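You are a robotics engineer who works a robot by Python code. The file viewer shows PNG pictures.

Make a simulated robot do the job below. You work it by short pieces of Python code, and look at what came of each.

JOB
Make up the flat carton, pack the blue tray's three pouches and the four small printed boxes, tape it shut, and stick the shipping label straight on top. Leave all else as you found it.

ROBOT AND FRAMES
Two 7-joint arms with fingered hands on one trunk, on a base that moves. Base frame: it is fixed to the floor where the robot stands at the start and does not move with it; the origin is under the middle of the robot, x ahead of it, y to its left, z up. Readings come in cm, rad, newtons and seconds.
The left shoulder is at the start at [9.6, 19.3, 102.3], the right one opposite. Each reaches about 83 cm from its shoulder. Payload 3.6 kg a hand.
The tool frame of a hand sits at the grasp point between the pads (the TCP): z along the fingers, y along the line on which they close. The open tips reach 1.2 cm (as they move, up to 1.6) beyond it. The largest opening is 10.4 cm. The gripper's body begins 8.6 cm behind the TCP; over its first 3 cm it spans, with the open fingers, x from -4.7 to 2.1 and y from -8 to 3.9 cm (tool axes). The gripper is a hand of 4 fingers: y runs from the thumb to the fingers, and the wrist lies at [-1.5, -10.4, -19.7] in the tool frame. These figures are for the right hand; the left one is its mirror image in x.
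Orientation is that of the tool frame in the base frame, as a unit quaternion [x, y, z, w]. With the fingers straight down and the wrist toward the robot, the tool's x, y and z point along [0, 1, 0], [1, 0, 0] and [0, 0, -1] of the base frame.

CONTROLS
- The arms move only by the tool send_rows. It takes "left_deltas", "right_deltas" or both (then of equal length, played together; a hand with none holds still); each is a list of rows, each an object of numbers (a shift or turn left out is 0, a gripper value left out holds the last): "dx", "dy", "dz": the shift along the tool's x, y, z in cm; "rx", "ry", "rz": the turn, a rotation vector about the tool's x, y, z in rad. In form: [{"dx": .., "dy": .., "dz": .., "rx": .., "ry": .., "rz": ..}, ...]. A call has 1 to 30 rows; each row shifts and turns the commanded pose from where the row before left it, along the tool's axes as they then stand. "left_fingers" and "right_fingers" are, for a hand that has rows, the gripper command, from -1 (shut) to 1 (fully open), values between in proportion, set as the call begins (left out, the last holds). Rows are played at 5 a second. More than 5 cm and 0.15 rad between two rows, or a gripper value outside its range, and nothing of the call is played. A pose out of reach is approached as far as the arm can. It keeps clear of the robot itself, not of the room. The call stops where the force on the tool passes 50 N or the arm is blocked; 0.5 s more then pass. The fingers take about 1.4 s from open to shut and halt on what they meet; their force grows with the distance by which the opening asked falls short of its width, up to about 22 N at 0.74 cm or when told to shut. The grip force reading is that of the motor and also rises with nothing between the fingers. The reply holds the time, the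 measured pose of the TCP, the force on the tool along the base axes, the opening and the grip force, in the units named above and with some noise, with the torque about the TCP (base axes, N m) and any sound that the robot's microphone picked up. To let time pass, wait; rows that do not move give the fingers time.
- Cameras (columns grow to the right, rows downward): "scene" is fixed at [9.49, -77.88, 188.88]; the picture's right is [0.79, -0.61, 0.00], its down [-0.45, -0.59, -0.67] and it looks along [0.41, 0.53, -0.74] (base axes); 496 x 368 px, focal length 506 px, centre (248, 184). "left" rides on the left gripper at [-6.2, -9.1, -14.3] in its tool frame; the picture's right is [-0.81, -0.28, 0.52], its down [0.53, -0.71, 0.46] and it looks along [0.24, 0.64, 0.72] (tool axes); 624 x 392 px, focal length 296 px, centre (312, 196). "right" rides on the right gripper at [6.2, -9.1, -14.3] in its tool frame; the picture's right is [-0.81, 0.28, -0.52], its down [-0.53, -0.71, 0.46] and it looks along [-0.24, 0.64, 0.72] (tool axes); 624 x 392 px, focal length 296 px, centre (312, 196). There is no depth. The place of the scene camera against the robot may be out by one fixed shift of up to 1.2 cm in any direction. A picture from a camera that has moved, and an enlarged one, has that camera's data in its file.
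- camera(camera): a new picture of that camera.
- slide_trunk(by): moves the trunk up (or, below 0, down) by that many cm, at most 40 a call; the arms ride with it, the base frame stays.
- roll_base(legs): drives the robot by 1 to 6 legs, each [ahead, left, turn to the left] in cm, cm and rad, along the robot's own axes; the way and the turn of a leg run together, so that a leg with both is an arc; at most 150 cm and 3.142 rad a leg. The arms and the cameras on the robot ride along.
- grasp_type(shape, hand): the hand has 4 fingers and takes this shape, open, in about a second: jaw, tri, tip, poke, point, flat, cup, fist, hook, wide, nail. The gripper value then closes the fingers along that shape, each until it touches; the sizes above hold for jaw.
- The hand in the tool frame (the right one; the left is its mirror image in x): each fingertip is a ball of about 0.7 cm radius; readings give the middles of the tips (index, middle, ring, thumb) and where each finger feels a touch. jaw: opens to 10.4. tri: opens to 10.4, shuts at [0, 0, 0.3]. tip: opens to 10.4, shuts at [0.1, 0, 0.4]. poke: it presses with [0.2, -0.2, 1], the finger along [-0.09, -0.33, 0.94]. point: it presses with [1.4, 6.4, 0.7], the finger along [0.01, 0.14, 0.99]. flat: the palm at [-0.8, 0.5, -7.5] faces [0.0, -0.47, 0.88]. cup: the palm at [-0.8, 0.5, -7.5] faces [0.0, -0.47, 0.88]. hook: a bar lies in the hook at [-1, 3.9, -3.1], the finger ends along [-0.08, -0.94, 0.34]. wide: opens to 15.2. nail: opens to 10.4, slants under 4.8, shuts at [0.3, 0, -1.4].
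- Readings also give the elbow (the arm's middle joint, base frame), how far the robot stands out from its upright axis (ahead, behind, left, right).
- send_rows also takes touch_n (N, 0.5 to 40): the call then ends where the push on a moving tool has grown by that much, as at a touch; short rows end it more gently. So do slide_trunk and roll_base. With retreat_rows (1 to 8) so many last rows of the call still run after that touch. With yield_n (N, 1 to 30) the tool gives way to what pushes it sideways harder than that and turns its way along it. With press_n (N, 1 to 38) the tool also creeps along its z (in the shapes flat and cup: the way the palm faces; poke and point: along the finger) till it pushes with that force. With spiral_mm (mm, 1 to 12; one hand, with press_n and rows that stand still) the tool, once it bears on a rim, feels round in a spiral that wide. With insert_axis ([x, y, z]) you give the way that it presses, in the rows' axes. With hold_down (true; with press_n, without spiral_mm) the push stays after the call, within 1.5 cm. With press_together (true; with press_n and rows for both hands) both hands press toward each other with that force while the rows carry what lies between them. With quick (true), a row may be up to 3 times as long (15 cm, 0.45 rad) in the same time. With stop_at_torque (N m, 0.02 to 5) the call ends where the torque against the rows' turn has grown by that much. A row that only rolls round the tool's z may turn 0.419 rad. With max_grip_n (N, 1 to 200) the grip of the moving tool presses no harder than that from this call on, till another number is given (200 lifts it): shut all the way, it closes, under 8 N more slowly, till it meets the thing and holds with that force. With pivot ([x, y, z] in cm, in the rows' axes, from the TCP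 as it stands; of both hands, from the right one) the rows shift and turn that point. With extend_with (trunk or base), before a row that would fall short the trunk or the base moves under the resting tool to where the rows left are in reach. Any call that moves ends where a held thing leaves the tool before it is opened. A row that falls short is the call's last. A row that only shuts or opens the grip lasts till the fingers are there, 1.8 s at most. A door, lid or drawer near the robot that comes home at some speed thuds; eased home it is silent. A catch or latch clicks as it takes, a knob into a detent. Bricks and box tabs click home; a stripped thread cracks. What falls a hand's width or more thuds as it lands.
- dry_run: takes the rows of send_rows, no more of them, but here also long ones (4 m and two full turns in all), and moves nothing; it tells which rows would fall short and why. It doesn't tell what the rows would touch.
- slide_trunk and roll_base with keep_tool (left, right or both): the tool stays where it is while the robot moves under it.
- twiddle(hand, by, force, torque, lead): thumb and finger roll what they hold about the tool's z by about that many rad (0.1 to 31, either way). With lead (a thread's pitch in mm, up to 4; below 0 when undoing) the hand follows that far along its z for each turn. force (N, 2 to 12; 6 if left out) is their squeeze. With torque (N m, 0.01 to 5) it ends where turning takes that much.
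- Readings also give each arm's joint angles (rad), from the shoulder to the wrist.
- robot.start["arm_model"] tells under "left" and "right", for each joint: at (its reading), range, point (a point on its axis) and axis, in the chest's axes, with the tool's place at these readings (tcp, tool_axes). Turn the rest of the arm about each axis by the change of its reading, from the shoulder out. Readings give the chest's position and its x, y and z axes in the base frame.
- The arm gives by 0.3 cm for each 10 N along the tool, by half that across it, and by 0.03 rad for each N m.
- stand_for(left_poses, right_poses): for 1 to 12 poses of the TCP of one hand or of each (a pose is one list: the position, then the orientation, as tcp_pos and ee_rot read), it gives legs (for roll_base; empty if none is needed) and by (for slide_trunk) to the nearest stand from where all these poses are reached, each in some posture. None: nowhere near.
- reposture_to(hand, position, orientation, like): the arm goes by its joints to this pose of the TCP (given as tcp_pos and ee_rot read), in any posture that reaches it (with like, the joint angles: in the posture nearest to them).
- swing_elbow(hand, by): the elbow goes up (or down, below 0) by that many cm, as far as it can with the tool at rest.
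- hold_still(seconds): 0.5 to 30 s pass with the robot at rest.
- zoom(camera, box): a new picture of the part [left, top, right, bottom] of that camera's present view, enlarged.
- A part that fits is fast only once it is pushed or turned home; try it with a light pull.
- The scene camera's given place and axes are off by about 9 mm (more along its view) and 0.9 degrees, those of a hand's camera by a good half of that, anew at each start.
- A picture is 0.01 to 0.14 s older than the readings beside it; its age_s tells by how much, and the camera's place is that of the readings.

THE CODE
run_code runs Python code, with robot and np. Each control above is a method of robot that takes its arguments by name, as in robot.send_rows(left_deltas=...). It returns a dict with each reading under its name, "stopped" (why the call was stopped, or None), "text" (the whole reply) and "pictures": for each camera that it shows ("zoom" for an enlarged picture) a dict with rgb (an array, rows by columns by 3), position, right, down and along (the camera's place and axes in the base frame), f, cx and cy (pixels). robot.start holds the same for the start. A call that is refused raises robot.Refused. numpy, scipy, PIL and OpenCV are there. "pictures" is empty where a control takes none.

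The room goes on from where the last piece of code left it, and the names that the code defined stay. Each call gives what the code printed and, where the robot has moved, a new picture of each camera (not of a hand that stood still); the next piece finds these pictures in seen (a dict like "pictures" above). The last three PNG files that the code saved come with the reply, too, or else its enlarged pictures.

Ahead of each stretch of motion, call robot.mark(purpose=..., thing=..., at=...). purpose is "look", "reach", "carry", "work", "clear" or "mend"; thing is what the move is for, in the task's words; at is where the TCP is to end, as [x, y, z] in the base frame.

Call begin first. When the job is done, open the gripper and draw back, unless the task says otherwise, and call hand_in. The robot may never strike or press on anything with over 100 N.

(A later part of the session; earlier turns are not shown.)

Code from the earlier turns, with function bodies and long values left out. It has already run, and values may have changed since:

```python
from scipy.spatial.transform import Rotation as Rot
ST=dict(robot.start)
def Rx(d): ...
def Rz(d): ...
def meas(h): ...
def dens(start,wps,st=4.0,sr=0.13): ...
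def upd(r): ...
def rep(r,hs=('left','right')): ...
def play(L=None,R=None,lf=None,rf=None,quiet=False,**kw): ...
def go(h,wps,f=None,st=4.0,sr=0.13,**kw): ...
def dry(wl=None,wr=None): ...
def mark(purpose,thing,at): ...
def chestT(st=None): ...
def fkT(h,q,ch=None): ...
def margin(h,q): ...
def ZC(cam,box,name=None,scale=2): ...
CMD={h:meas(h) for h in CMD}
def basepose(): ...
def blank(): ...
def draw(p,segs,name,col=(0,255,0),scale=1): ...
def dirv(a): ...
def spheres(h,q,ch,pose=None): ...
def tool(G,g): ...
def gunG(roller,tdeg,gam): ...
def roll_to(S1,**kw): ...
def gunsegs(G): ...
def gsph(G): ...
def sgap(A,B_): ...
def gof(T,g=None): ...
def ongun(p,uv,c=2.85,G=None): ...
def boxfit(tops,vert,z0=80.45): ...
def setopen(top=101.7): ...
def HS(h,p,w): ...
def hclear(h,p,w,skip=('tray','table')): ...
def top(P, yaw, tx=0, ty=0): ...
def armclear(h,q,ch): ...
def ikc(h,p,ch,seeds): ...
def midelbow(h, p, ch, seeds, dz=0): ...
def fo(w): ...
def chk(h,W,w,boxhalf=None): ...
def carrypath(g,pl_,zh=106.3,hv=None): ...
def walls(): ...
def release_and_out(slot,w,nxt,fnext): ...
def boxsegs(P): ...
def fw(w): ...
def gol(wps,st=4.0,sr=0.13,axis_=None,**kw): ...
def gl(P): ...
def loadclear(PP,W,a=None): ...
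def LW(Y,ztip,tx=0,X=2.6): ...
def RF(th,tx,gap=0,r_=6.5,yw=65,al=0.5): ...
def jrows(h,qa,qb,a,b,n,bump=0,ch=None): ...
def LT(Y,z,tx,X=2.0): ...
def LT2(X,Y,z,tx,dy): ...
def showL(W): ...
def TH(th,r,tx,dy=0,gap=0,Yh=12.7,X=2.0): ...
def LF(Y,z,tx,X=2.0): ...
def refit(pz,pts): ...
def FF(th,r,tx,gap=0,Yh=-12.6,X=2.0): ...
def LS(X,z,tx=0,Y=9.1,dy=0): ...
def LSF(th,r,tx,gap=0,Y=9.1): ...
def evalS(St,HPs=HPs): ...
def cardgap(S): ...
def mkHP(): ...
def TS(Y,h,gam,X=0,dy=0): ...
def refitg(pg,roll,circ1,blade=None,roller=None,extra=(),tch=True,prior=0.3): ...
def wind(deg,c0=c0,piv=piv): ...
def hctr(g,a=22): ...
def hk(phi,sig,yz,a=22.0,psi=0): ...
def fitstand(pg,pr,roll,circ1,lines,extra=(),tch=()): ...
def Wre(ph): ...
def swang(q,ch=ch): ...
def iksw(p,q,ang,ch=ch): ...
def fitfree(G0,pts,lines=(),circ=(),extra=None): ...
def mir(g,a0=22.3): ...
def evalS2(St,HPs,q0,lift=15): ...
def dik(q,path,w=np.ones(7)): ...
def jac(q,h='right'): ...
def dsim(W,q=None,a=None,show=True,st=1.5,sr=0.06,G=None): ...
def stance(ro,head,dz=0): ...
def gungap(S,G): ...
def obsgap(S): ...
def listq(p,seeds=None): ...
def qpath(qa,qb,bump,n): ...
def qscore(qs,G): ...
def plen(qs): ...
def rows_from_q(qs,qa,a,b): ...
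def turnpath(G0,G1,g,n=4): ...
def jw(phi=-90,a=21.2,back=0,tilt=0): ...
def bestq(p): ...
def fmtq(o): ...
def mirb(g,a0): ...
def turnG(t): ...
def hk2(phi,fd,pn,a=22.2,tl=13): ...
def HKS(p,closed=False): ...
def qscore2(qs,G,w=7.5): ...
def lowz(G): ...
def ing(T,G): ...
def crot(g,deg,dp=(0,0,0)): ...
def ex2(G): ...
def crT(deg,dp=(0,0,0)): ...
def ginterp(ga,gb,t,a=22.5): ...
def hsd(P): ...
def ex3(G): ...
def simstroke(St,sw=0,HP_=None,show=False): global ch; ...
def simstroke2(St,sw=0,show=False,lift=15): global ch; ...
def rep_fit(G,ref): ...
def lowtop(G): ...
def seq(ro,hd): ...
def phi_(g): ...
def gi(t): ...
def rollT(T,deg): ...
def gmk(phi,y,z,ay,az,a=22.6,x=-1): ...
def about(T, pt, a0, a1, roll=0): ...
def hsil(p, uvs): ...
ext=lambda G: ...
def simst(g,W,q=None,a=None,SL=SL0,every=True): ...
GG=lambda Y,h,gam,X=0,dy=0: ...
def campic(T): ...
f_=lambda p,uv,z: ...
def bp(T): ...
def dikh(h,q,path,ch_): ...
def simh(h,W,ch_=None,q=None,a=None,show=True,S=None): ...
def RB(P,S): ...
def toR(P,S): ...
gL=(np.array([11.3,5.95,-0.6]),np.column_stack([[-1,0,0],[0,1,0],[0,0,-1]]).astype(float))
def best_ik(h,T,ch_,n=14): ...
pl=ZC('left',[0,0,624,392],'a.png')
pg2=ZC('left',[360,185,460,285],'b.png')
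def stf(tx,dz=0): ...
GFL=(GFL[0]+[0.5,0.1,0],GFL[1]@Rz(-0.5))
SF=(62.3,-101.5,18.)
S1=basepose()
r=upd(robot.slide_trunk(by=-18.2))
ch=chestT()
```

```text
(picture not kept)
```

```python
for tx in(0,8,15):
    gLt=(gL[0],gL[1]@Rx(tx));T=tool(GFL,gLt)
    W=[top(RB((54,17,48),S1),S1[2]-42,tx*0.3),top(RB((47,17,28),S1),S1[2]-15,tx*0.8),(T[0]+Rz(S1[2])@[1.5,0,12],T[1]),T]
    print(tx);simh('left',W,S=S1);dry(W,None)
blank()
```

```text
0
   left [107. -68.  48.] [ 1.3  1.  -0.6  2.2  1.  -1.2  0.1] e0.0 m0.18 (21.0, 'table') elb [27. 45. 62.]
   left [101. -70.  28.] [ 0.7  0.8 -0.6  2.   0.1 -0.9  0.6] e0.0 m0.30 (25.8, 'table') elb [16. 40. 54.]
   left [ 90. -76.  14.] [ 0.3  0.3 -0.5  1.7 -0.6 -0.6  1. ] e0.0 m0.49 (37.7, 'table') elb [ 4. 29. 50.]
   left [ 89. -77.   2.] [ 0.5  0.  -0.2  0.9 -1.7 -0.2  1.9] e0.0 m0.41 (48.4, 'table') elb [ 9. 20. 47.]
every row is in reach
left fingertips at the last pose, as now bent (base frame): [[83.0, -89.1, 3.3], [82.7, -87.5, 3.3], [82.5, -85.9, 3.7], [66.5, -91.4, 3.4]]
8
   left [107. -68.  48.] [ 1.3  1.  -0.6  2.2  1.  -1.2  0.1] e0.0 m0.19 (21.0, 'table') elb [28. 44. 62.]
   left [101. -70.  28.] [ 0.8  0.8 -0.7  2.   0.3 -1.   0.7] e0.0 m0.32 (25.9, 'table') elb [19. 40. 54.]
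   left [ 90. -76.  14.] [ 0.5  0.5 -0.7  1.7 -0.3 -0.8  1. ] e0.0 m0.50 (36.1, 'table') elb [ 9. 32. 50.]
   left [ 89. -77.   2.] [ 0.6  0.2 -0.6  1.  -0.7 -0.4  1.3] e0.0 m0.61 (45.9, 'table') elb [12. 24. 47.]
every row is in reach
left fingertips at the last pose, as now bent (base frame): [[83.1, -89.1, 2.2], [82.8, -87.4, 2.1], [82.7, -85.8, 2.5], [66.8, -91.3, 4.6]]
15
   left [107. -68.  48.] [ 1.4  1.  -0.6  2.2  1.  -1.3  0.1] e0.0 m0.19 (21.0, 'table') elb [28. 44. 62.]
   left [101. -70.  28.] [ 0.9  0.8 -0.8  2.   0.4 -1.1  0.6] e0.0 m0.34 (26.0, 'table') elb [21. 40. 54.]
   left [ 90. -76.  14.] [ 0.6  0.6 -0.8  1.7 -0.1 -0.9  1. ] e0.0 m0.53 (35.3, 'table') elb [12. 34. 50.]
   left [ 89. -77.   2.] [ 0.7  0.3 -0.8  1.  -0.4 -0.5  1.1] e0.0 m0.70 (44.2, 'table') elb [15. 27. 47.]
every row is in reach
left fingertips at the last pose, as now bent (base frame): [[83.1, -89.1, 1.1], [82.7, -87.4, 1.1], [82.7, -85.8, 1.4], [67.2, -91.3, 5.5]]
at 941 s; pictures: scene, x.png
```

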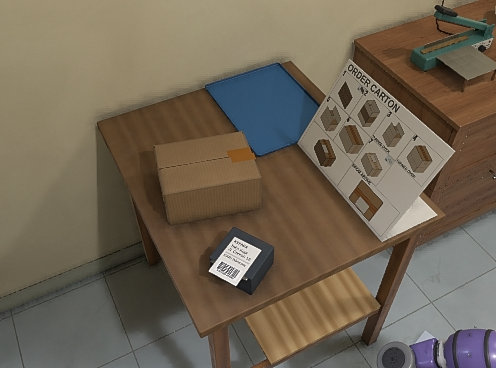

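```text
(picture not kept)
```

```python
tx=3;gLt=(gL[0],gL[1]@Rx(tx));T=tool(GFL,gLt)
W=[top(RB((54,17,48),S1),S1[2]-42,1),top(RB((47,17,28),S1),S1[2]-15,3),(T[0]+Rz(S1[2])@[1.0,0,12],T[1])]
mark('mend','reach for the tape gun on the floor',T[0])
r=go('left',W+[W[-1]],st=4,sr=0.13,quiet=True);rep(r,['left'])
pl=ZC('left',[0,0,624,392],'a.png');draw(pl,gunsegs(GFL),'a.png');blank()
```

```text
t 944.6 stopped: None
  left p [ 89.72 -75.88  13.85] err [ 0.09  0.38 -0.15] 0.3deg F [-0.34 -0.36  0.  ] M [-0.03  0.   -0.01] gap 15.05 grip 0.1 
      q [ 0.38  0.42 -0.56  1.68 -0.5  -0.68  1.05] elbow [ 57.39 -70.49  50.42]
  > left joints allow a turn about the tool's z of: [5.236, 0.0]
  > stops so far: 1
at 945 s; pictures: scene, left, a.png, x.png
```

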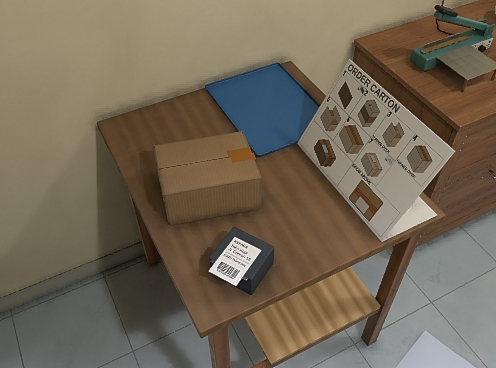

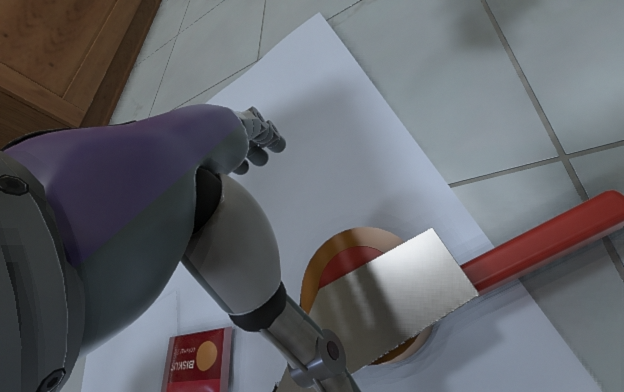

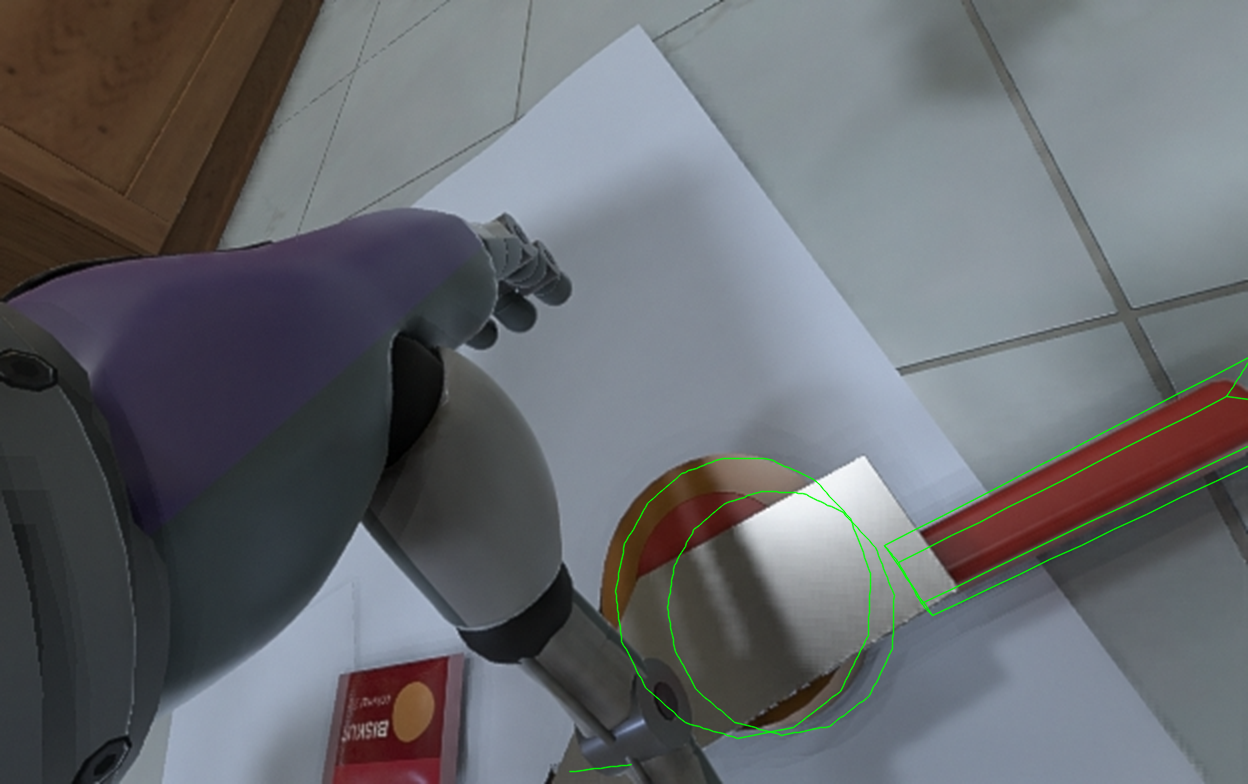

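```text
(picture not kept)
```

```python
pl=ZC('left',[0,0,624,392],'a.png')
s1=hsil(pl,[(930,526),(1100,440),(1200,388),(965,581),(1100,515),(1240,447)])
ext=lambda G:s1(G)+[5*(G[0][2]-2.6),100*G[1][2,0],100*G[1][2,1]]
GF2=fitfree(GFL,[],[],[(pl,[(601,610),(611,552),(660,480),(730,454),(790,469),(828,680),(790,713),(765,725)],(10.5,5.95,2.45,5.4))],ext)
print(GF2[0]-GFL[0],np.degrees(np.arctan2(GF2[1][1,0],GF2[1][0,0])),GF2[0]+GF2[1]@[10.5,5.95,0]-(GFL[0]+GFL[1]@[10.5,5.95,0]))
for uv in[(864,457),(957,590),(638,577)]:print(ongun(pl,uv,2.85,GF2))
draw(pl,gunsegs(GF2),'a.png');blank()
```

```text
res [ 0.17  0.02  0.03  0.05  0.11  0.08  0.02  0.02 -0.23 -0.2  -0.15 -0.09 -0.18 -0.24  0.01 -0.    0.02]
[0.29 0.71 0.  ] -71.13487981242632 [0.2  0.61 0.  ]
[18.07  7.34  2.85]
[18.18  1.82  2.85]
[7.41 7.5  2.85]
at 945 s; pictures: a.png, x.png
```

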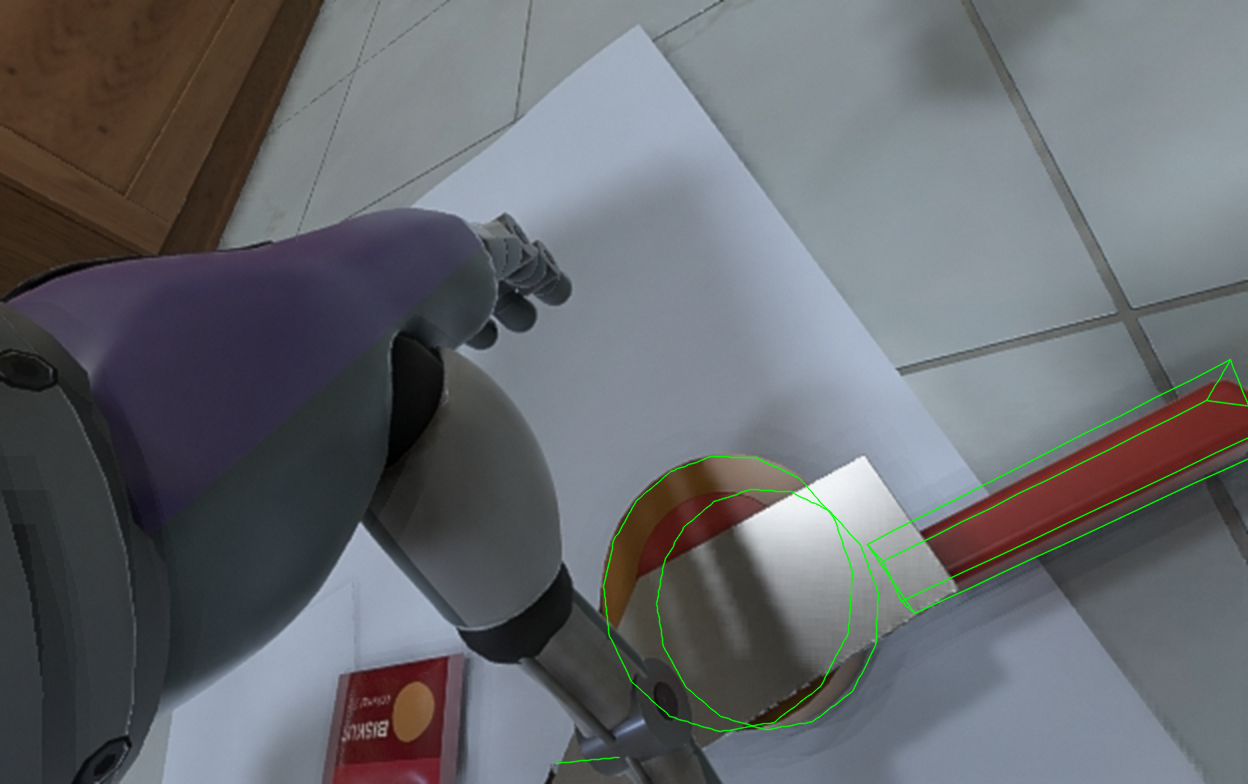

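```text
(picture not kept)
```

```python
GFL=GF2;gLt=(np.array([11.1,5.95,-0.7]),gL[1]@Rx(3));T=tool(GFL,gLt)
mark('mend','grasp the tape gun by its roll',T[0])
r=go('left',[(T[0]+[0,0,6],T[1])],st=3,quiet=True)
r=go('left',[T],st=1.5,quiet=True,touch_n=4);rep(r,['left'])
if not r['stopped']:
    r=play(L=[T],lf=-1,quiet=True,max_grip_n=200);r=play(L=[T]*2,lf=-1,quiet=True);rep(r,['left']);print(ST['left_fingertips'])
pl=ZC('left',[0,0,624,392],'a.png');draw(pl,gunsegs(GFL),'a.png');blank()
```

```text
t 948.9 stopped: stopped in row 4 (left hand): the force on the tool changed by as much as was asked; the commanded pose now lies on the row's line, as far along as the tool got
  left p [ 88.78 -75.64   2.53] err [-0.03  0.13  0.63] 0.5deg F [-0.57 -0.2   0.9 ] M [-0.02  0.04  0.  ] gap 15.1 grip 0.0 
      q [ 0.57  0.24 -0.58  1.02 -1.01 -0.35  1.55] elbow [ 63.85 -73.8   47.22]
  > left_touch: [-, -, -, [0.2, -5.5, -2.65]]
  > left joints allow a turn about the tool's z of: [1.92, 0.0]
  > stops so far: 1
  > stopped in row 4 (left hand): the force on the tool changed by as much as was asked; the commanded pose now lies on the row's line, as far along as the tool got
t 948.9 stopped: stopped in row 4 (left hand): the force on the tool changed by as much as was asked; the commanded pose now lies on the row's line, as far along as the tool got
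  left p [ 88.78 -75.64   2.53] err [0. 0. 0.] 0.0deg F [-0.57 -0.2   0.9 ] M [-0.02  0.04  0.  ] gap 15.1 grip 0.0 
      q [ 0.57  0.24 -0.58  1.02 -1.01 -0.35  1.55] elbow [ 63.85 -73.8   47.22]
  > left_touch: [-, -, -, [0.2, -5.5, -2.65]]
  > left joints allow a turn about the tool's z of: [1.92, 0.0]
  > stops so far: 1
  > stopped in row 4 (left hand): the force on the tool changed by as much as was asked; the commanded pose now lies on the row's line, as far along as the tool got
at 949 s; pictures: scene, left, a.png, x.png
```

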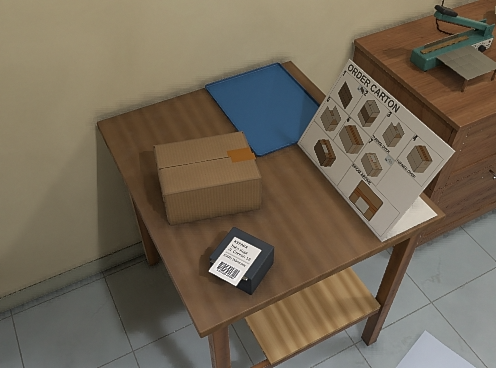

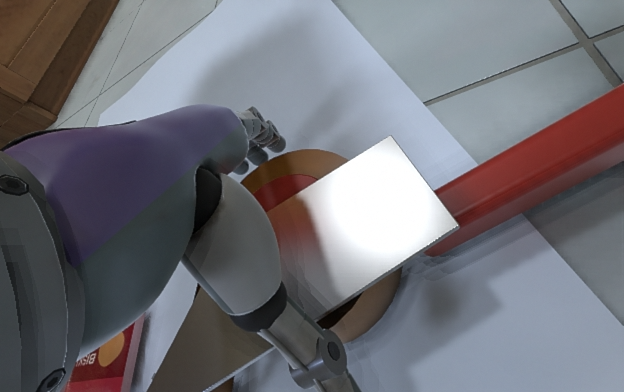

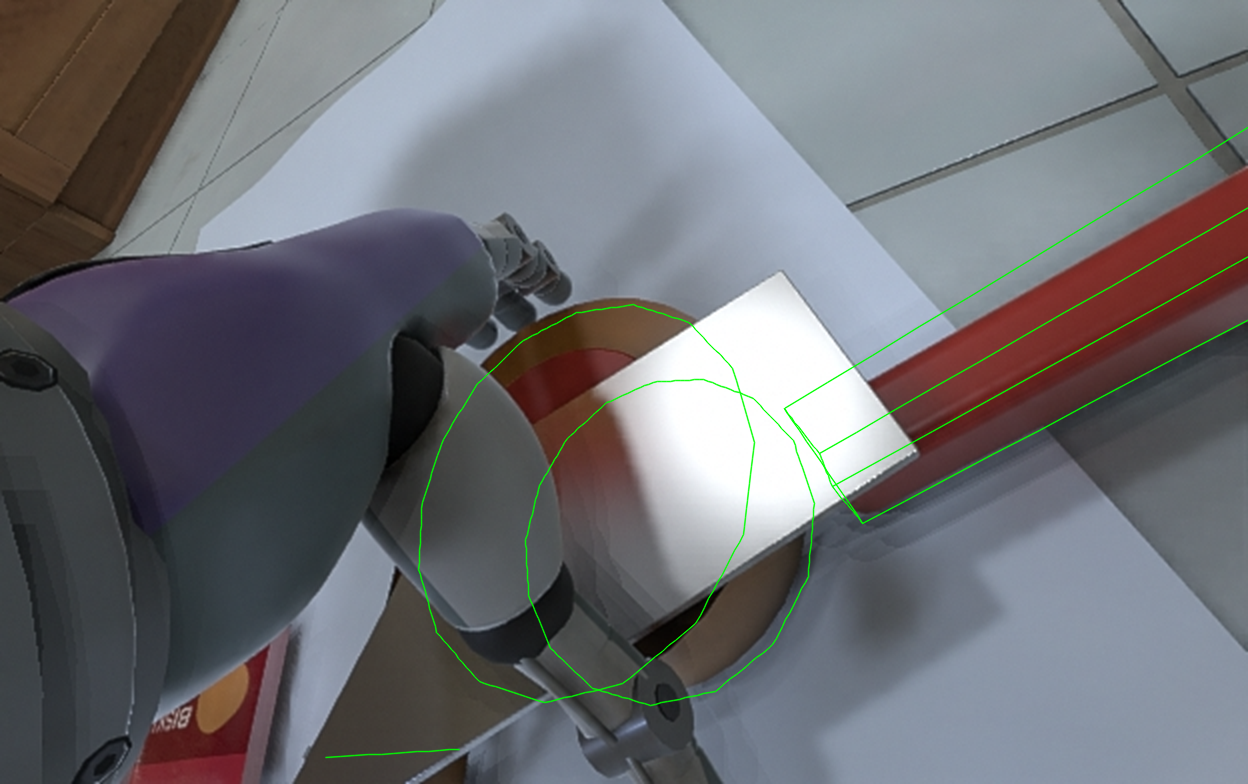

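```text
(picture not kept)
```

```python
gLt=(np.array([11.1,5.5,0.7]),gL[1]@Rx(0));T=tool(GFL,gLt);dry([T],None)
r=play(L=[T,T],quiet=True)
r=play(L=[T],lf=-1,quiet=True,max_grip_n=200);r=play(L=[T]*2,lf=-1,quiet=True);rep(r,['left']);print(ST['left_fingertips'])
pl=ZC('left',[0,0,624,392],'a.png');draw(pl,gunsegs(GFL),'a.png');blank()
```

```text
every row is in reach
left fingertips at the last pose, as now bent (base frame): [[82.8, -88.7, 5.0], [82.5, -87.0, 4.9], [82.4, -85.4, 5.3], [66.2, -90.8, 5.1]]
t 953.7 stopped: None
  left p [ 88.27 -75.84   3.57] err [-0.11  0.08  0.27] 0.3deg F [-1.96  0.18  4.8 ] M [-0.06  0.05 -0.01] gap 10.11 grip 21.7 
      q [ 0.55  0.28 -0.64  1.07 -1.16 -0.39  1.75] elbow [ 62.81 -72.73  47.42]
  > left_mean force: [-0.73, -0.18, 4.7]
  > left_touch: [[-0.62, 5.72, -1.96], [1.09, 5.78, 0.18], [2.55, 5.38, 0.17], [-0.07, -4.73, -1.97]]
  > right_mean force: [0.0, 0.1, 0.05]
  > left joints allow a turn about the tool's z of: [1.222, 0.0]
  > stops so far: 1
[[-0.65, 6.45, -0.1], [1.07, 6.34, 0.22], [2.81, 5.81, 0.09], [-0.07, -5.46, 0.18]]
at 954 s; pictures: scene, left, a.png, x.png
```

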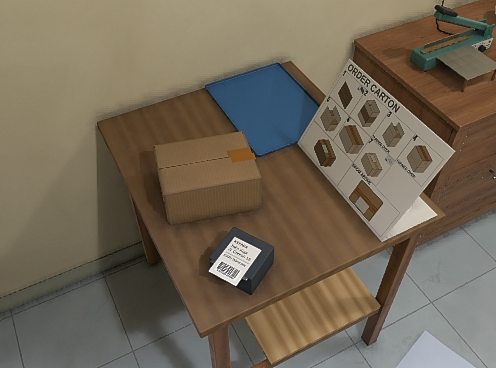

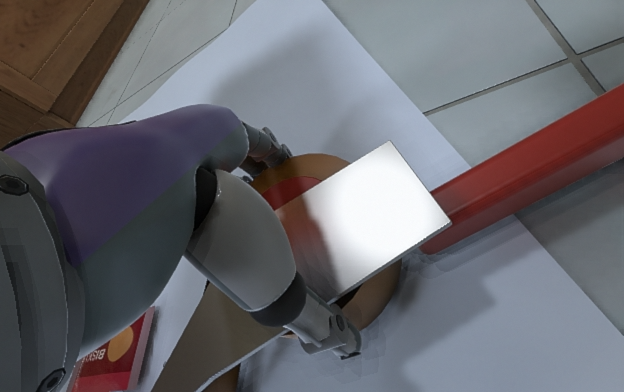

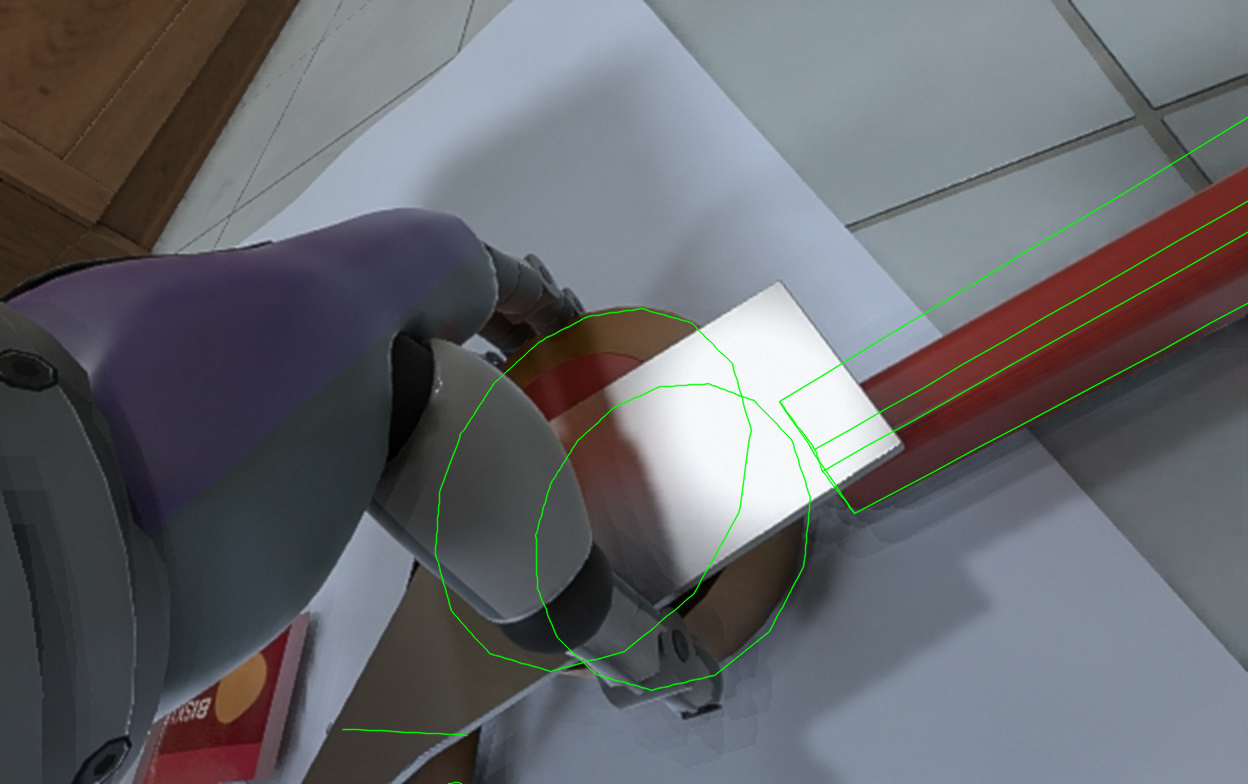

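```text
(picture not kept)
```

```python
mark('mend','lift the tape gun off the floor',T[0]+[0,0,2.8])
T2=(T[0]+[0,0,2.8],T[1])
r=go('left',[T2],st=0.8,quiet=True);r=play(L=[T2]*3,quiet=True);rep(r,['left']);print(ST['left_fingertips'])
gLa=ing(T,GFL)
pl=ZC('left',[0,0,624,392],'a.png');draw(pl,gunsegs(gof(meas('left'),gLa)),'a.png');blank()
```

```text
t 955.6 stopped: None
  left p [ 88.21 -75.75   6.37] err [-0.18  0.17  0.27] 0.3deg F [-0.23  0.77 -4.4 ] M [-0.    0.01  0.02] gap 10.08 grip 22.3 
      q [ 0.49  0.36 -0.66  1.27 -0.94 -0.47  1.55] elbow [ 60.69 -71.33  48.48]
  > left_mean force: [0.0, 0.0, -4.1]
  > left_touch: [[-0.72, 5.63, -1.75], [1.07, 5.8, 0.31], [2.65, 5.35, 0.09], [0.0, -4.71, -1.92]]
  > right_mean force: [0.0, -0.36, 0.19]
  > left joints allow a turn about the tool's z of: [5.061, 0.0]
  > stops so far: 1
[[-0.57, 6.42, -0.02], [1.11, 6.32, 0.35], [2.73, 5.82, 0.07], [-0.02, -5.45, 0.12]]
at 956 s; pictures: scene, left, a.png, x.png
```

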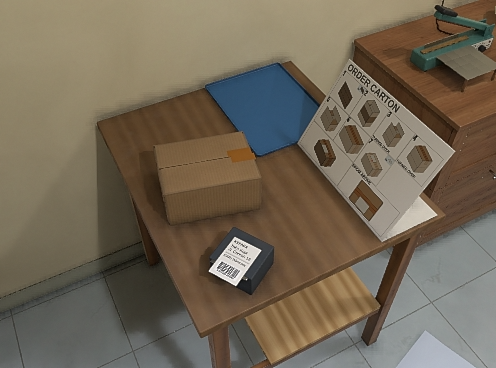

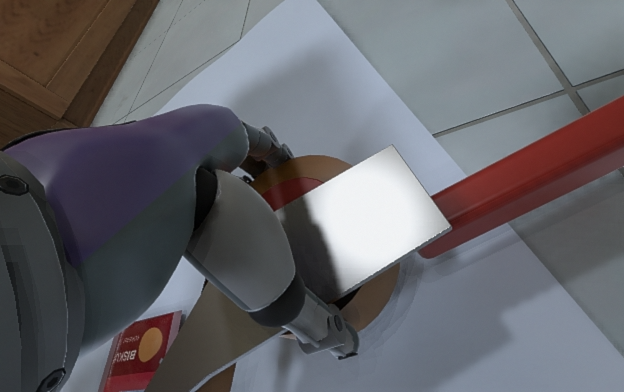

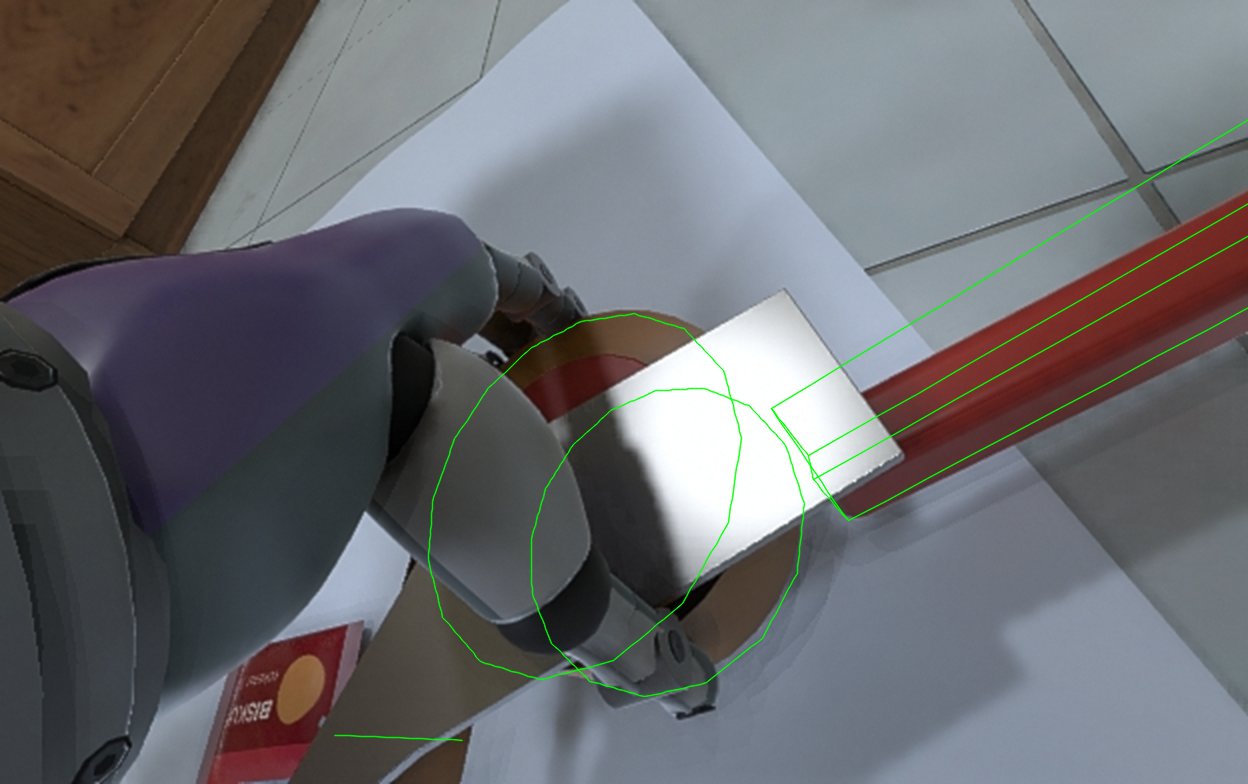

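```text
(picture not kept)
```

```python
ch=chestT();qL=np.array(ST['left_joint angles']);qR=np.array(ST['right_joint angles'])
def gR(ph): return gmk(ph,*{60:(2.9,-3.9,-0.13,0.17),35:(1.7,-4.5,-0.15,0.2),12:(0.8,-5.2,-0.17,0.23)}[ph],22.6)
gin=gmk(60,0.2,-0.6,-0.13,0.17,22.8)
res=[]
for P in[(32,0,22),(36,2,25),(40,2,28),(38,6,30),(34,4,18)]:
  for hd in(150,165,180,195):
    for gam in(95,115,135):
      for tl in(0,25):
        G=gunG(RB(P,S1),S1[2]+hd,gam);G=(G[0],Rot.from_rotvec(dirv(S1[2]+hd)*np.radians(-tl)).as_matrix()@G[1])
        TL=tool(G,gLa);up=(CMD['left'][0]+Rz(S1[2])@[3,0,9],CMD['left'][1])
        pl_=dens(CMD['left'],[up,TL],4,0.15);o=dikh('left',qL,pl_,ch);eL=np.linalg.norm(fkT('left',o[-1],ch)[0]-TL[0]);mL=min(margin('left',x) for x in o)
        if eL>0.2 or mL<0.2: continue
        pr_=dens(CMD['right'],[tool(G,g) for g in(gin,gR(60),gR(35),gR(12))],4,0.15);o2=dikh('right',qR,pr_,ch);eR=max(np.linalg.norm(fkT('right',x,ch)[0]-p[0]) for x,p in zip(o2,pr_));mR=min(margin('right',x) for x in o2)
        s6=min(abs(x[5]) for x in o2)
        if eR<0.3: res.append((round(min(mL,mR,s6+0.1),2),P,hd,gam,tl,round(mL,2),round(mR,2),o[-1].round(1),o2[-1].round(1),G))
res.sort(key=lambda x:-x[0])
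for x in res[:10]:print(x[:-1],x[-1][1][2,2].round(2))
```

```text
(0.41, (36, 2, 25), 150, 115, 0, 0.49, 0.41, array([ 1.1,  0.6, -1.1,  1.3,  2.4, -0.8, -0.1]), array([ 0.3,  0.1, -0.2,  2.1,  1.3, -0.4,  0.9])) 0.0
(0.4, (32, 0, 22), 165, 115, 0, 0.56, 0.4, array([ 1.5,  0.6, -2. ,  1.4,  0.9,  0.6,  1.7]), array([ 0.4,  0.2, -0.2,  2. ,  1.6, -0.6,  0.6])) 0.0
(0.4, (36, 2, 25), 165, 115, 0, 0.4, 0.4, array([ 1.7,  0.7, -2.2,  1.5,  1. ,  0.7,  1.8]), array([ 0.5,  0.2, -0.3,  2. ,  1.4, -0.5,  0.9])) 0.0
(0.4, (36, 2, 25), 180, 95, 0, 0.66, 0.4, array([ 0.7,  0.7, -0.9,  1.6,  0.3,  0.5,  1.8]), array([ 0.4,  0.1, -0.3,  2.1,  1.6, -0.8,  0.3])) 0.0
(0.4, (40, 2, 28), 150, 115, 0, 0.61, 0.4, array([ 1.2,  0.5, -1. ,  1.3,  2.3, -0.8,  0. ]), array([ 0.5,  0.1, -0.2,  2.1,  1. , -0.4,  1.3])) 0.0
(0.4, (38, 6, 30), 165, 115, 0, 0.63, 0.4, array([ 0.8,  0.7, -0.6,  1.6,  2.1, -0.7,  0.2]), array([ 0.6,  0.2, -0.4,  2.1,  1. , -0.5,  1.4])) 0.0
(0.39, (36, 2, 25), 165, 95, 0, 0.67, 0.39, array([ 1.3,  0.8, -1.6,  1.5,  0.5,  0.7,  1.7]), array([ 0.2,  0. , -0.2,  2.1,  1.6, -0.7,  0.2])) 0.0
(0.39, (40, 2, 28), 165, 115, 0, 0.67, 0.39, array([ 0.9,  0.6, -0.7,  1.5,  2.1, -0.7,  0.2]), array([ 0.7,  0.3, -0.4,  2. ,  1.3, -0.5,  1.2])) 0.0
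(0.39, (40, 2, 28), 180, 95, 0, 0.63, 0.39, array([ 0.9,  0.8, -1. ,  1.7,  0.4,  0.5,  1.7]), array([ 0.5,  0.2, -0.3,  2.1,  1.6, -0.8,  0.5])) 0.0
(np.float64(0.39), (38, 6, 30), 150, 135, 0, 0.68, 0.39, array([ 1.1,  0.5, -0.8,  1.3,  1.9, -1. ,  0.6]), array([ 0.6,  0.2, -0.3,  2. ,  0.8, -0.5,  1.9])) 0.0
at 956 s; pictures: none, as the robot has not moved
```

```python
GHO=res[5][-1];TL=tool(GHO,gLa);up=(CMD['left'][0]+Rz(S1[2])@[3,0,9],CMD['left'][1])
pl_=dens(CMD['left'],[up,TL],3,0.1);o=dikh('left',qL,pl_,ch);print(np.array(o)[::2,4:].round(1).tolist())
SR=np.r_[spheres('right',qR,ch),HKS(CMD['right'])]
print('low',min(gsph(gof(p,gLa))[:,2].min() for p in pl_),'gapR',min(sgap(gsph(gof(p,gLa)),SR) for p in pl_))
d=dry([up,TL],None)
if 'every row' in d['text']:
    mark('mend','hold the tape gun up for the right hand',TL[0])
    r=go('left',[up,TL,TL],st=3,sr=0.1,quiet=True);rep(r,['left']);print(ST['left_fingertips'])
pl=ZC('left',[0,0,624,392],'a.png');draw(pl,gunsegs(gof(meas('left'),gLa)),'a.png');blank()
```

```text
[[-0.8, -0.5, 1.5], [-0.6, -0.7, 1.3], [-0.4, -0.7, 1.2], [-0.1, -0.7, 1.2], [0.2, -0.6, 1.2], [0.5, -0.4, 1.2], [0.9, -0.3, 1.1], [2.7, -0.0, -0.4], [2.8, -0.2, -0.4], [2.8, -0.4, -0.4]]
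low 5.452737735758426 gapR 16.9
every row is in reach
left fingertips at the last pose, as now bent (base frame): [[95.9, -99.1, 36.0], [95.1, -99.4, 34.5], [94.0, -99.1, 33.1], [84.9, -98.1, 40.4]]
t 960.3 stopped: None
  left p [105.02 -81.9   38.01] err [-0.22  0.43  0.27] 0.3deg F [ 0.38 -0.44 -3.7 ] M [0.07 0.04 0.01] gap 10.09 grip 22.1 
      q [ 1.88  0.84 -2.19  1.62  0.91  0.66  1.93] elbow [ 82.15 -51.14  65.11]
  > left_touch: [[-0.62, 5.6, -1.63], [1.25, 5.81, 0.21], [2.56, 5.47, 0.07], [0.0, -4.97, -1.27]]
  > left joints allow a turn about the tool's z of: [1.571, -0.698]
  > stops so far: 1
[[-0.53, 6.36, 0.01], [1.21, 6.27, 0.31], [2.73, 5.82, 0.07], [-0.02, -5.45, 0.12]]
at 960 s; pictures: scene, left, a.png, x.png
```

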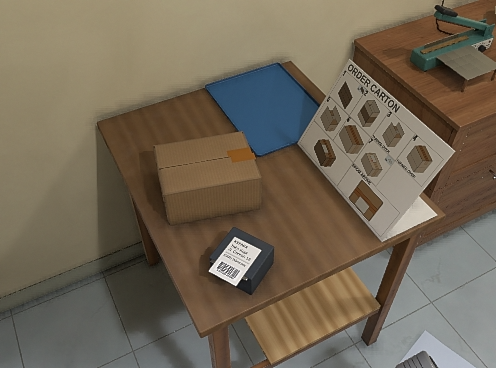

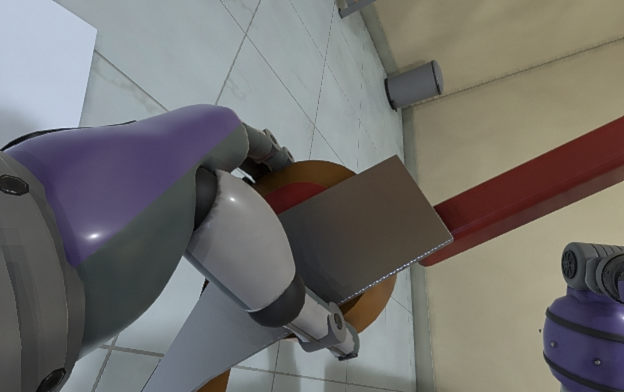

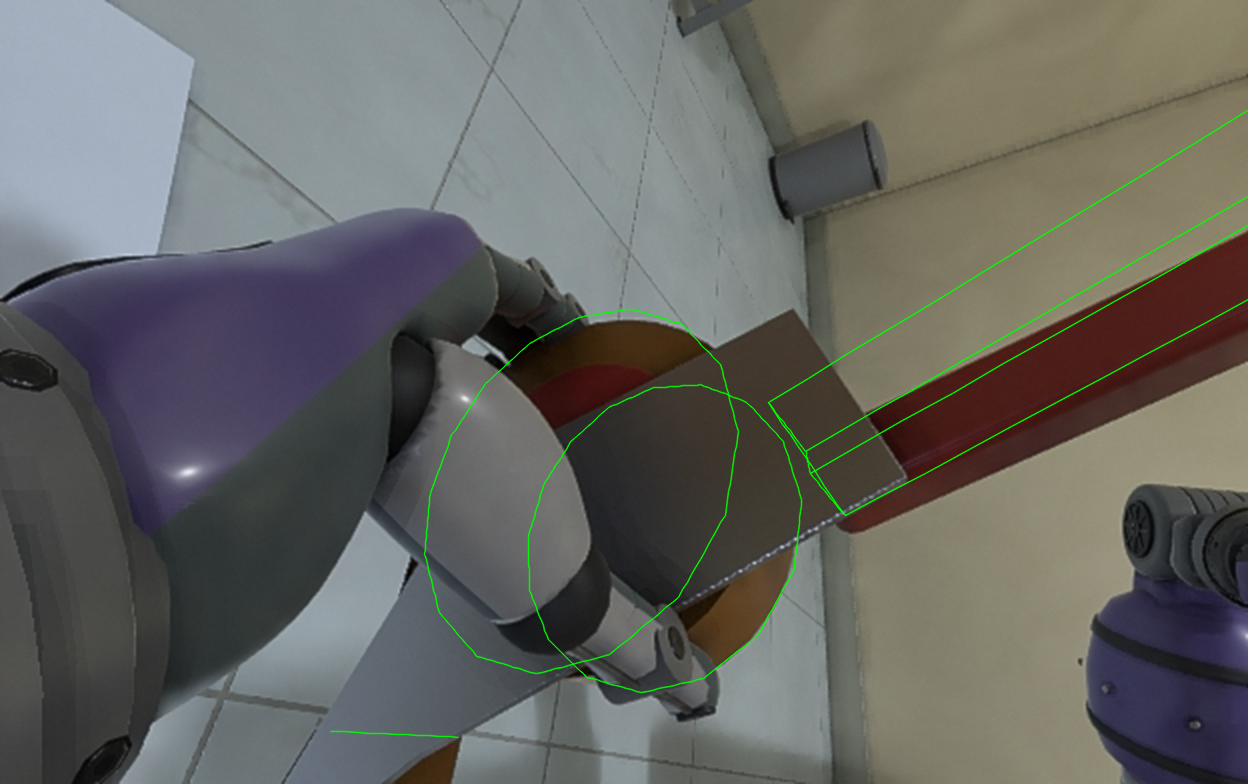

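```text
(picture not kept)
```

```python
pl=ZC('left',[0,0,624,392],'a.png');pr=ZC('right',[0,0,624,392],'b.png')
G0=gof(meas('left'),gLa)
TLc=[t for t in ST['left_touch'] if t]
def exL(G):
    p_,R_=meas('left');o=[]
    for t in TLc:
        P=(R_@np.array(t)+p_-G[0])@G[1];o.append(max(np.hypot(P[0]-10.5,P[1]-5.95)-5.4,abs(P[2])-2.5))
    return o
s1=hsil(pl,[(870,412),(1050,327),(1240,236),(880,524),(1050,452),(1240,373)])
G4=fitfree(G0,[(pl,(793,311),(18.1,7.35,2.85)),(pl,(905,478),(18.15,1.82,2.85))],[(pl,[(560,428),(700,357)],((8,7.45,2.85),(18,7.35,2.85)))],[(pl,[(545,343),(590,324),(625,320),(680,330),(712,347)],(10.5,5.95,2.45,5.4)),(pl,[(794,550),(780,605),(735,660)],(10.5,5.95,-2.45,5.4))],lambda G:s1(G)+[0.5*x for x in exL(G)])
gLb=ing(meas('left'),G4);print(gLa[0],gLb[0],np.degrees(Rot.from_matrix(gLb[1]@gLa[1].T).as_rotvec()).round(1))
draw(pl,gunsegs(G4),'a.png');draw(pr,gunsegs(G4),'b.png');blank()
```

```text
res [ 0.1   0.01  0.01  0.07 -0.04  0.04  0.02  0.03  0.02  0.02  0.06  0.06  0.05  0.02 -0.15 -0.05  0.06  0.07  0.01 -0.01  0.03  0.05  0.04 -0.  ]
[11.1  5.5  0.7] [11.12  5.66  1.06] [-1.8 -6.7  3.2]
at 960 s; pictures: a.png, b.png, x.png
```

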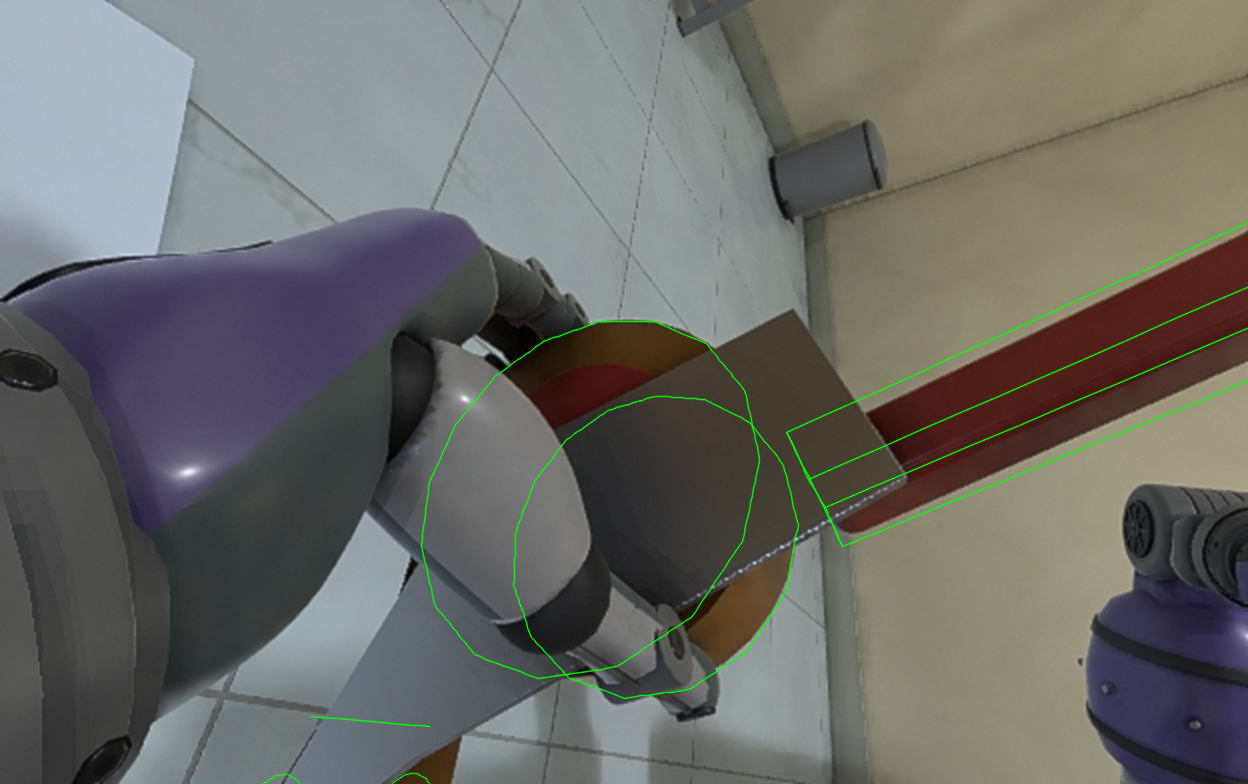

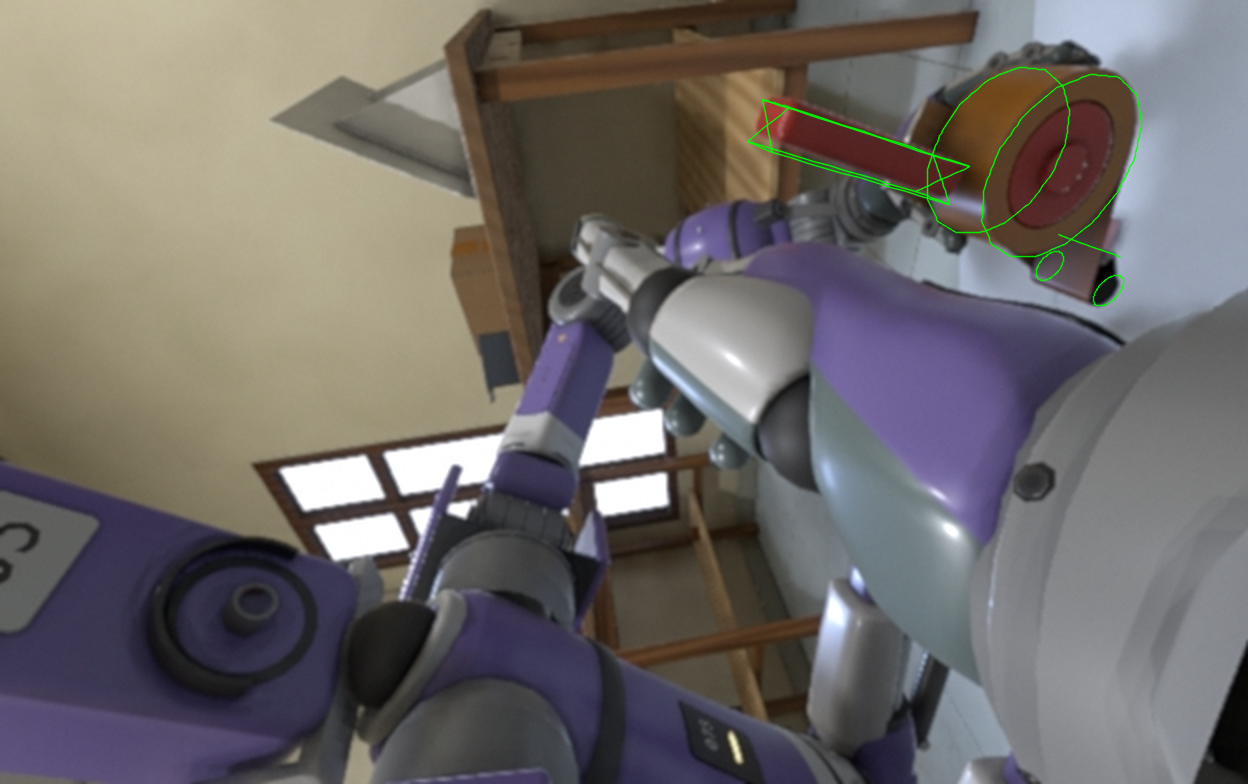

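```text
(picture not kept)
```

```python
GHO=G4
WH=[tool(GHO,hk2(58,2.2,8.0,23.0,11)),tool(GHO,hk2(58,2.3,2.5,22.7,11)),tool(GHO,hk2(58,3.55,2.1,22.6,11))]
a=CMD['right']
SL=np.r_[spheres('left',np.array(ST['left_joint angles']),ch),HS('left',meas('left'),10)]
for w in WH: print(min(gungap(HKS(p),GHO) for p in dens(a,[w],0.5)),gungap(HKS(w),GHO),sgap(HKS(w),SL));a=w
gq=hk2(58,3.55,2.1,22.6,11);print(phi_(gq),hctr(gq,22.6),gq[1][0].round(2))
simh('right',WH+[tool(GHO,gR(35)),tool(GHO,gR(12))],S=S1);dry(None,WH+[tool(GHO,gR(35)),tool(GHO,gR(12))]);blank()
```

```text
(-0.9, 0, 9) (0.7, 1, 14) 5.8
(0.3, 1, 11) (0.5, 1, 11) 7.4
(-0.3, 0, 4) (-0.3, 0, 4) 7.9
58.00000000000001 [-1.    2.64 -3.98] [ 0.98 -0.1   0.16]
   right [109. -83.  50.] [ 1.1  0.2 -0.3  1.2  2.1 -1.5  0.3] e0.0 m0.35 (81.6, 'table') elb [ 27. -23.  48.]
   right [104. -84.  53.] [ 0.9  0.2 -0.3  1.5  2.1 -1.4  0.4] e0.0 m0.57 (80.5, 'table') elb [ 22. -24.  47.]
   right [104. -85.  53.] [ 0.9  0.2 -0.3  1.5  2.1 -1.4  0.4] e0.0 m0.61 (81.6, 'table') elb [ 21. -25.  47.]
   right [105. -82.  53.] [ 0.7  0.2 -0.3  1.9  1.9 -0.9  0.6] e0.0 m0.60 (81.0, 'table') elb [ 14. -25.  47.]
   right [107. -80.  52.] [ 0.5  0.1 -0.3  2.1  1.4 -0.5  0.9] e0.0 m0.46 (77.9, 'table') elb [ 10. -22.  47.]
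every row is in reach
right fingertips at the last pose, as now bent (base frame): [[95.0, -97.8, 50.8], [94.4, -96.5, 49.5], [93.0, -96.4, 48.1], [98.3, -101.2, 52.4]]
at 960 s; pictures: scene, x.png
```

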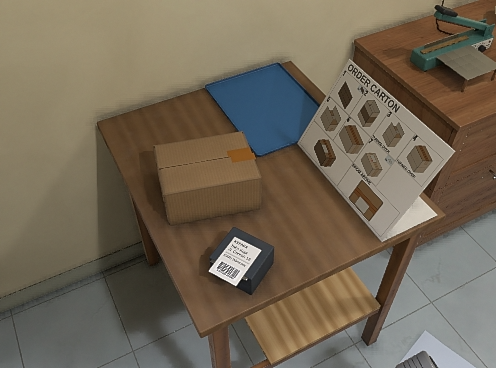

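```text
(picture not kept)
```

```python
WH=[tool(GHO,hk2(58,6.5,8.8,24,11)),tool(GHO,hk2(58,2.2,7.6,23.2,11)),tool(GHO,hk2(58,2.3,3.0,22.9,11))]
a=CMD['right']
gs_=[]
for w in WH: gs_.append(min(gungap(HKS(p),GHO) for p in dens(a,[w],0.5)));a=w
print(gs_)
if min(gs_)[0]>0.2:
    mark('mend','take the tape gun by its handle',WH[-1][0])
    ps_=dens(CMD['right'],WH[:1],4.5,0.13)+dens(WH[0],WH[1:],2.2,0.1)
    r=play(R=ps_,rf=1,quiet=True);rep(r)
pl=ZC('left',[0,0,624,392],'a.png');pr=ZC('right',[200,60,624,326],'b.png');draw(pl,gunsegs(GHO),'a.png');draw(pr,gunsegs(GHO),'b.png');blank()
```

```text
[(1.5, 0, 9), (1.0, 1, 14), (0.5, 1, 11)]
t 963.2 stopped: None
  left p [105.03 -81.89  38.  ] err [-0.21  0.44  0.26] 0.3deg F [ 0.69  0.12 -4.2 ] M [ 0.02 -0.01 -0.01] gap 10.08 grip 21.6 
      q [ 1.88  0.84 -2.19  1.62  0.91  0.65  1.93] elbow [ 82.13 -51.13  64.88]
  right p [105.02 -83.66  52.39] err [ 0.15 -0.02 -0.11] 0.3deg F [-0.07  0.39 -0.2 ] M [-0.04 -0.02  0.  ] gap 3.98 grip 0.1 
      q [ 0.94  0.24 -0.37  1.49  2.17 -1.31  0.35] elbow [  91.09 -118.3    47.51]
  > left_touch: [[-0.61, 5.6, -1.53], [1.25, 5.83, 0.38], [2.58, 5.4, 0.1], [0.1, -4.99, -1.23]]
  > right joints allow a turn about the tool's z of: [1.92, -0.524]
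  > stops so far: 1
at 963 s; pictures: scene, right, a.png, b.png, x.png
```

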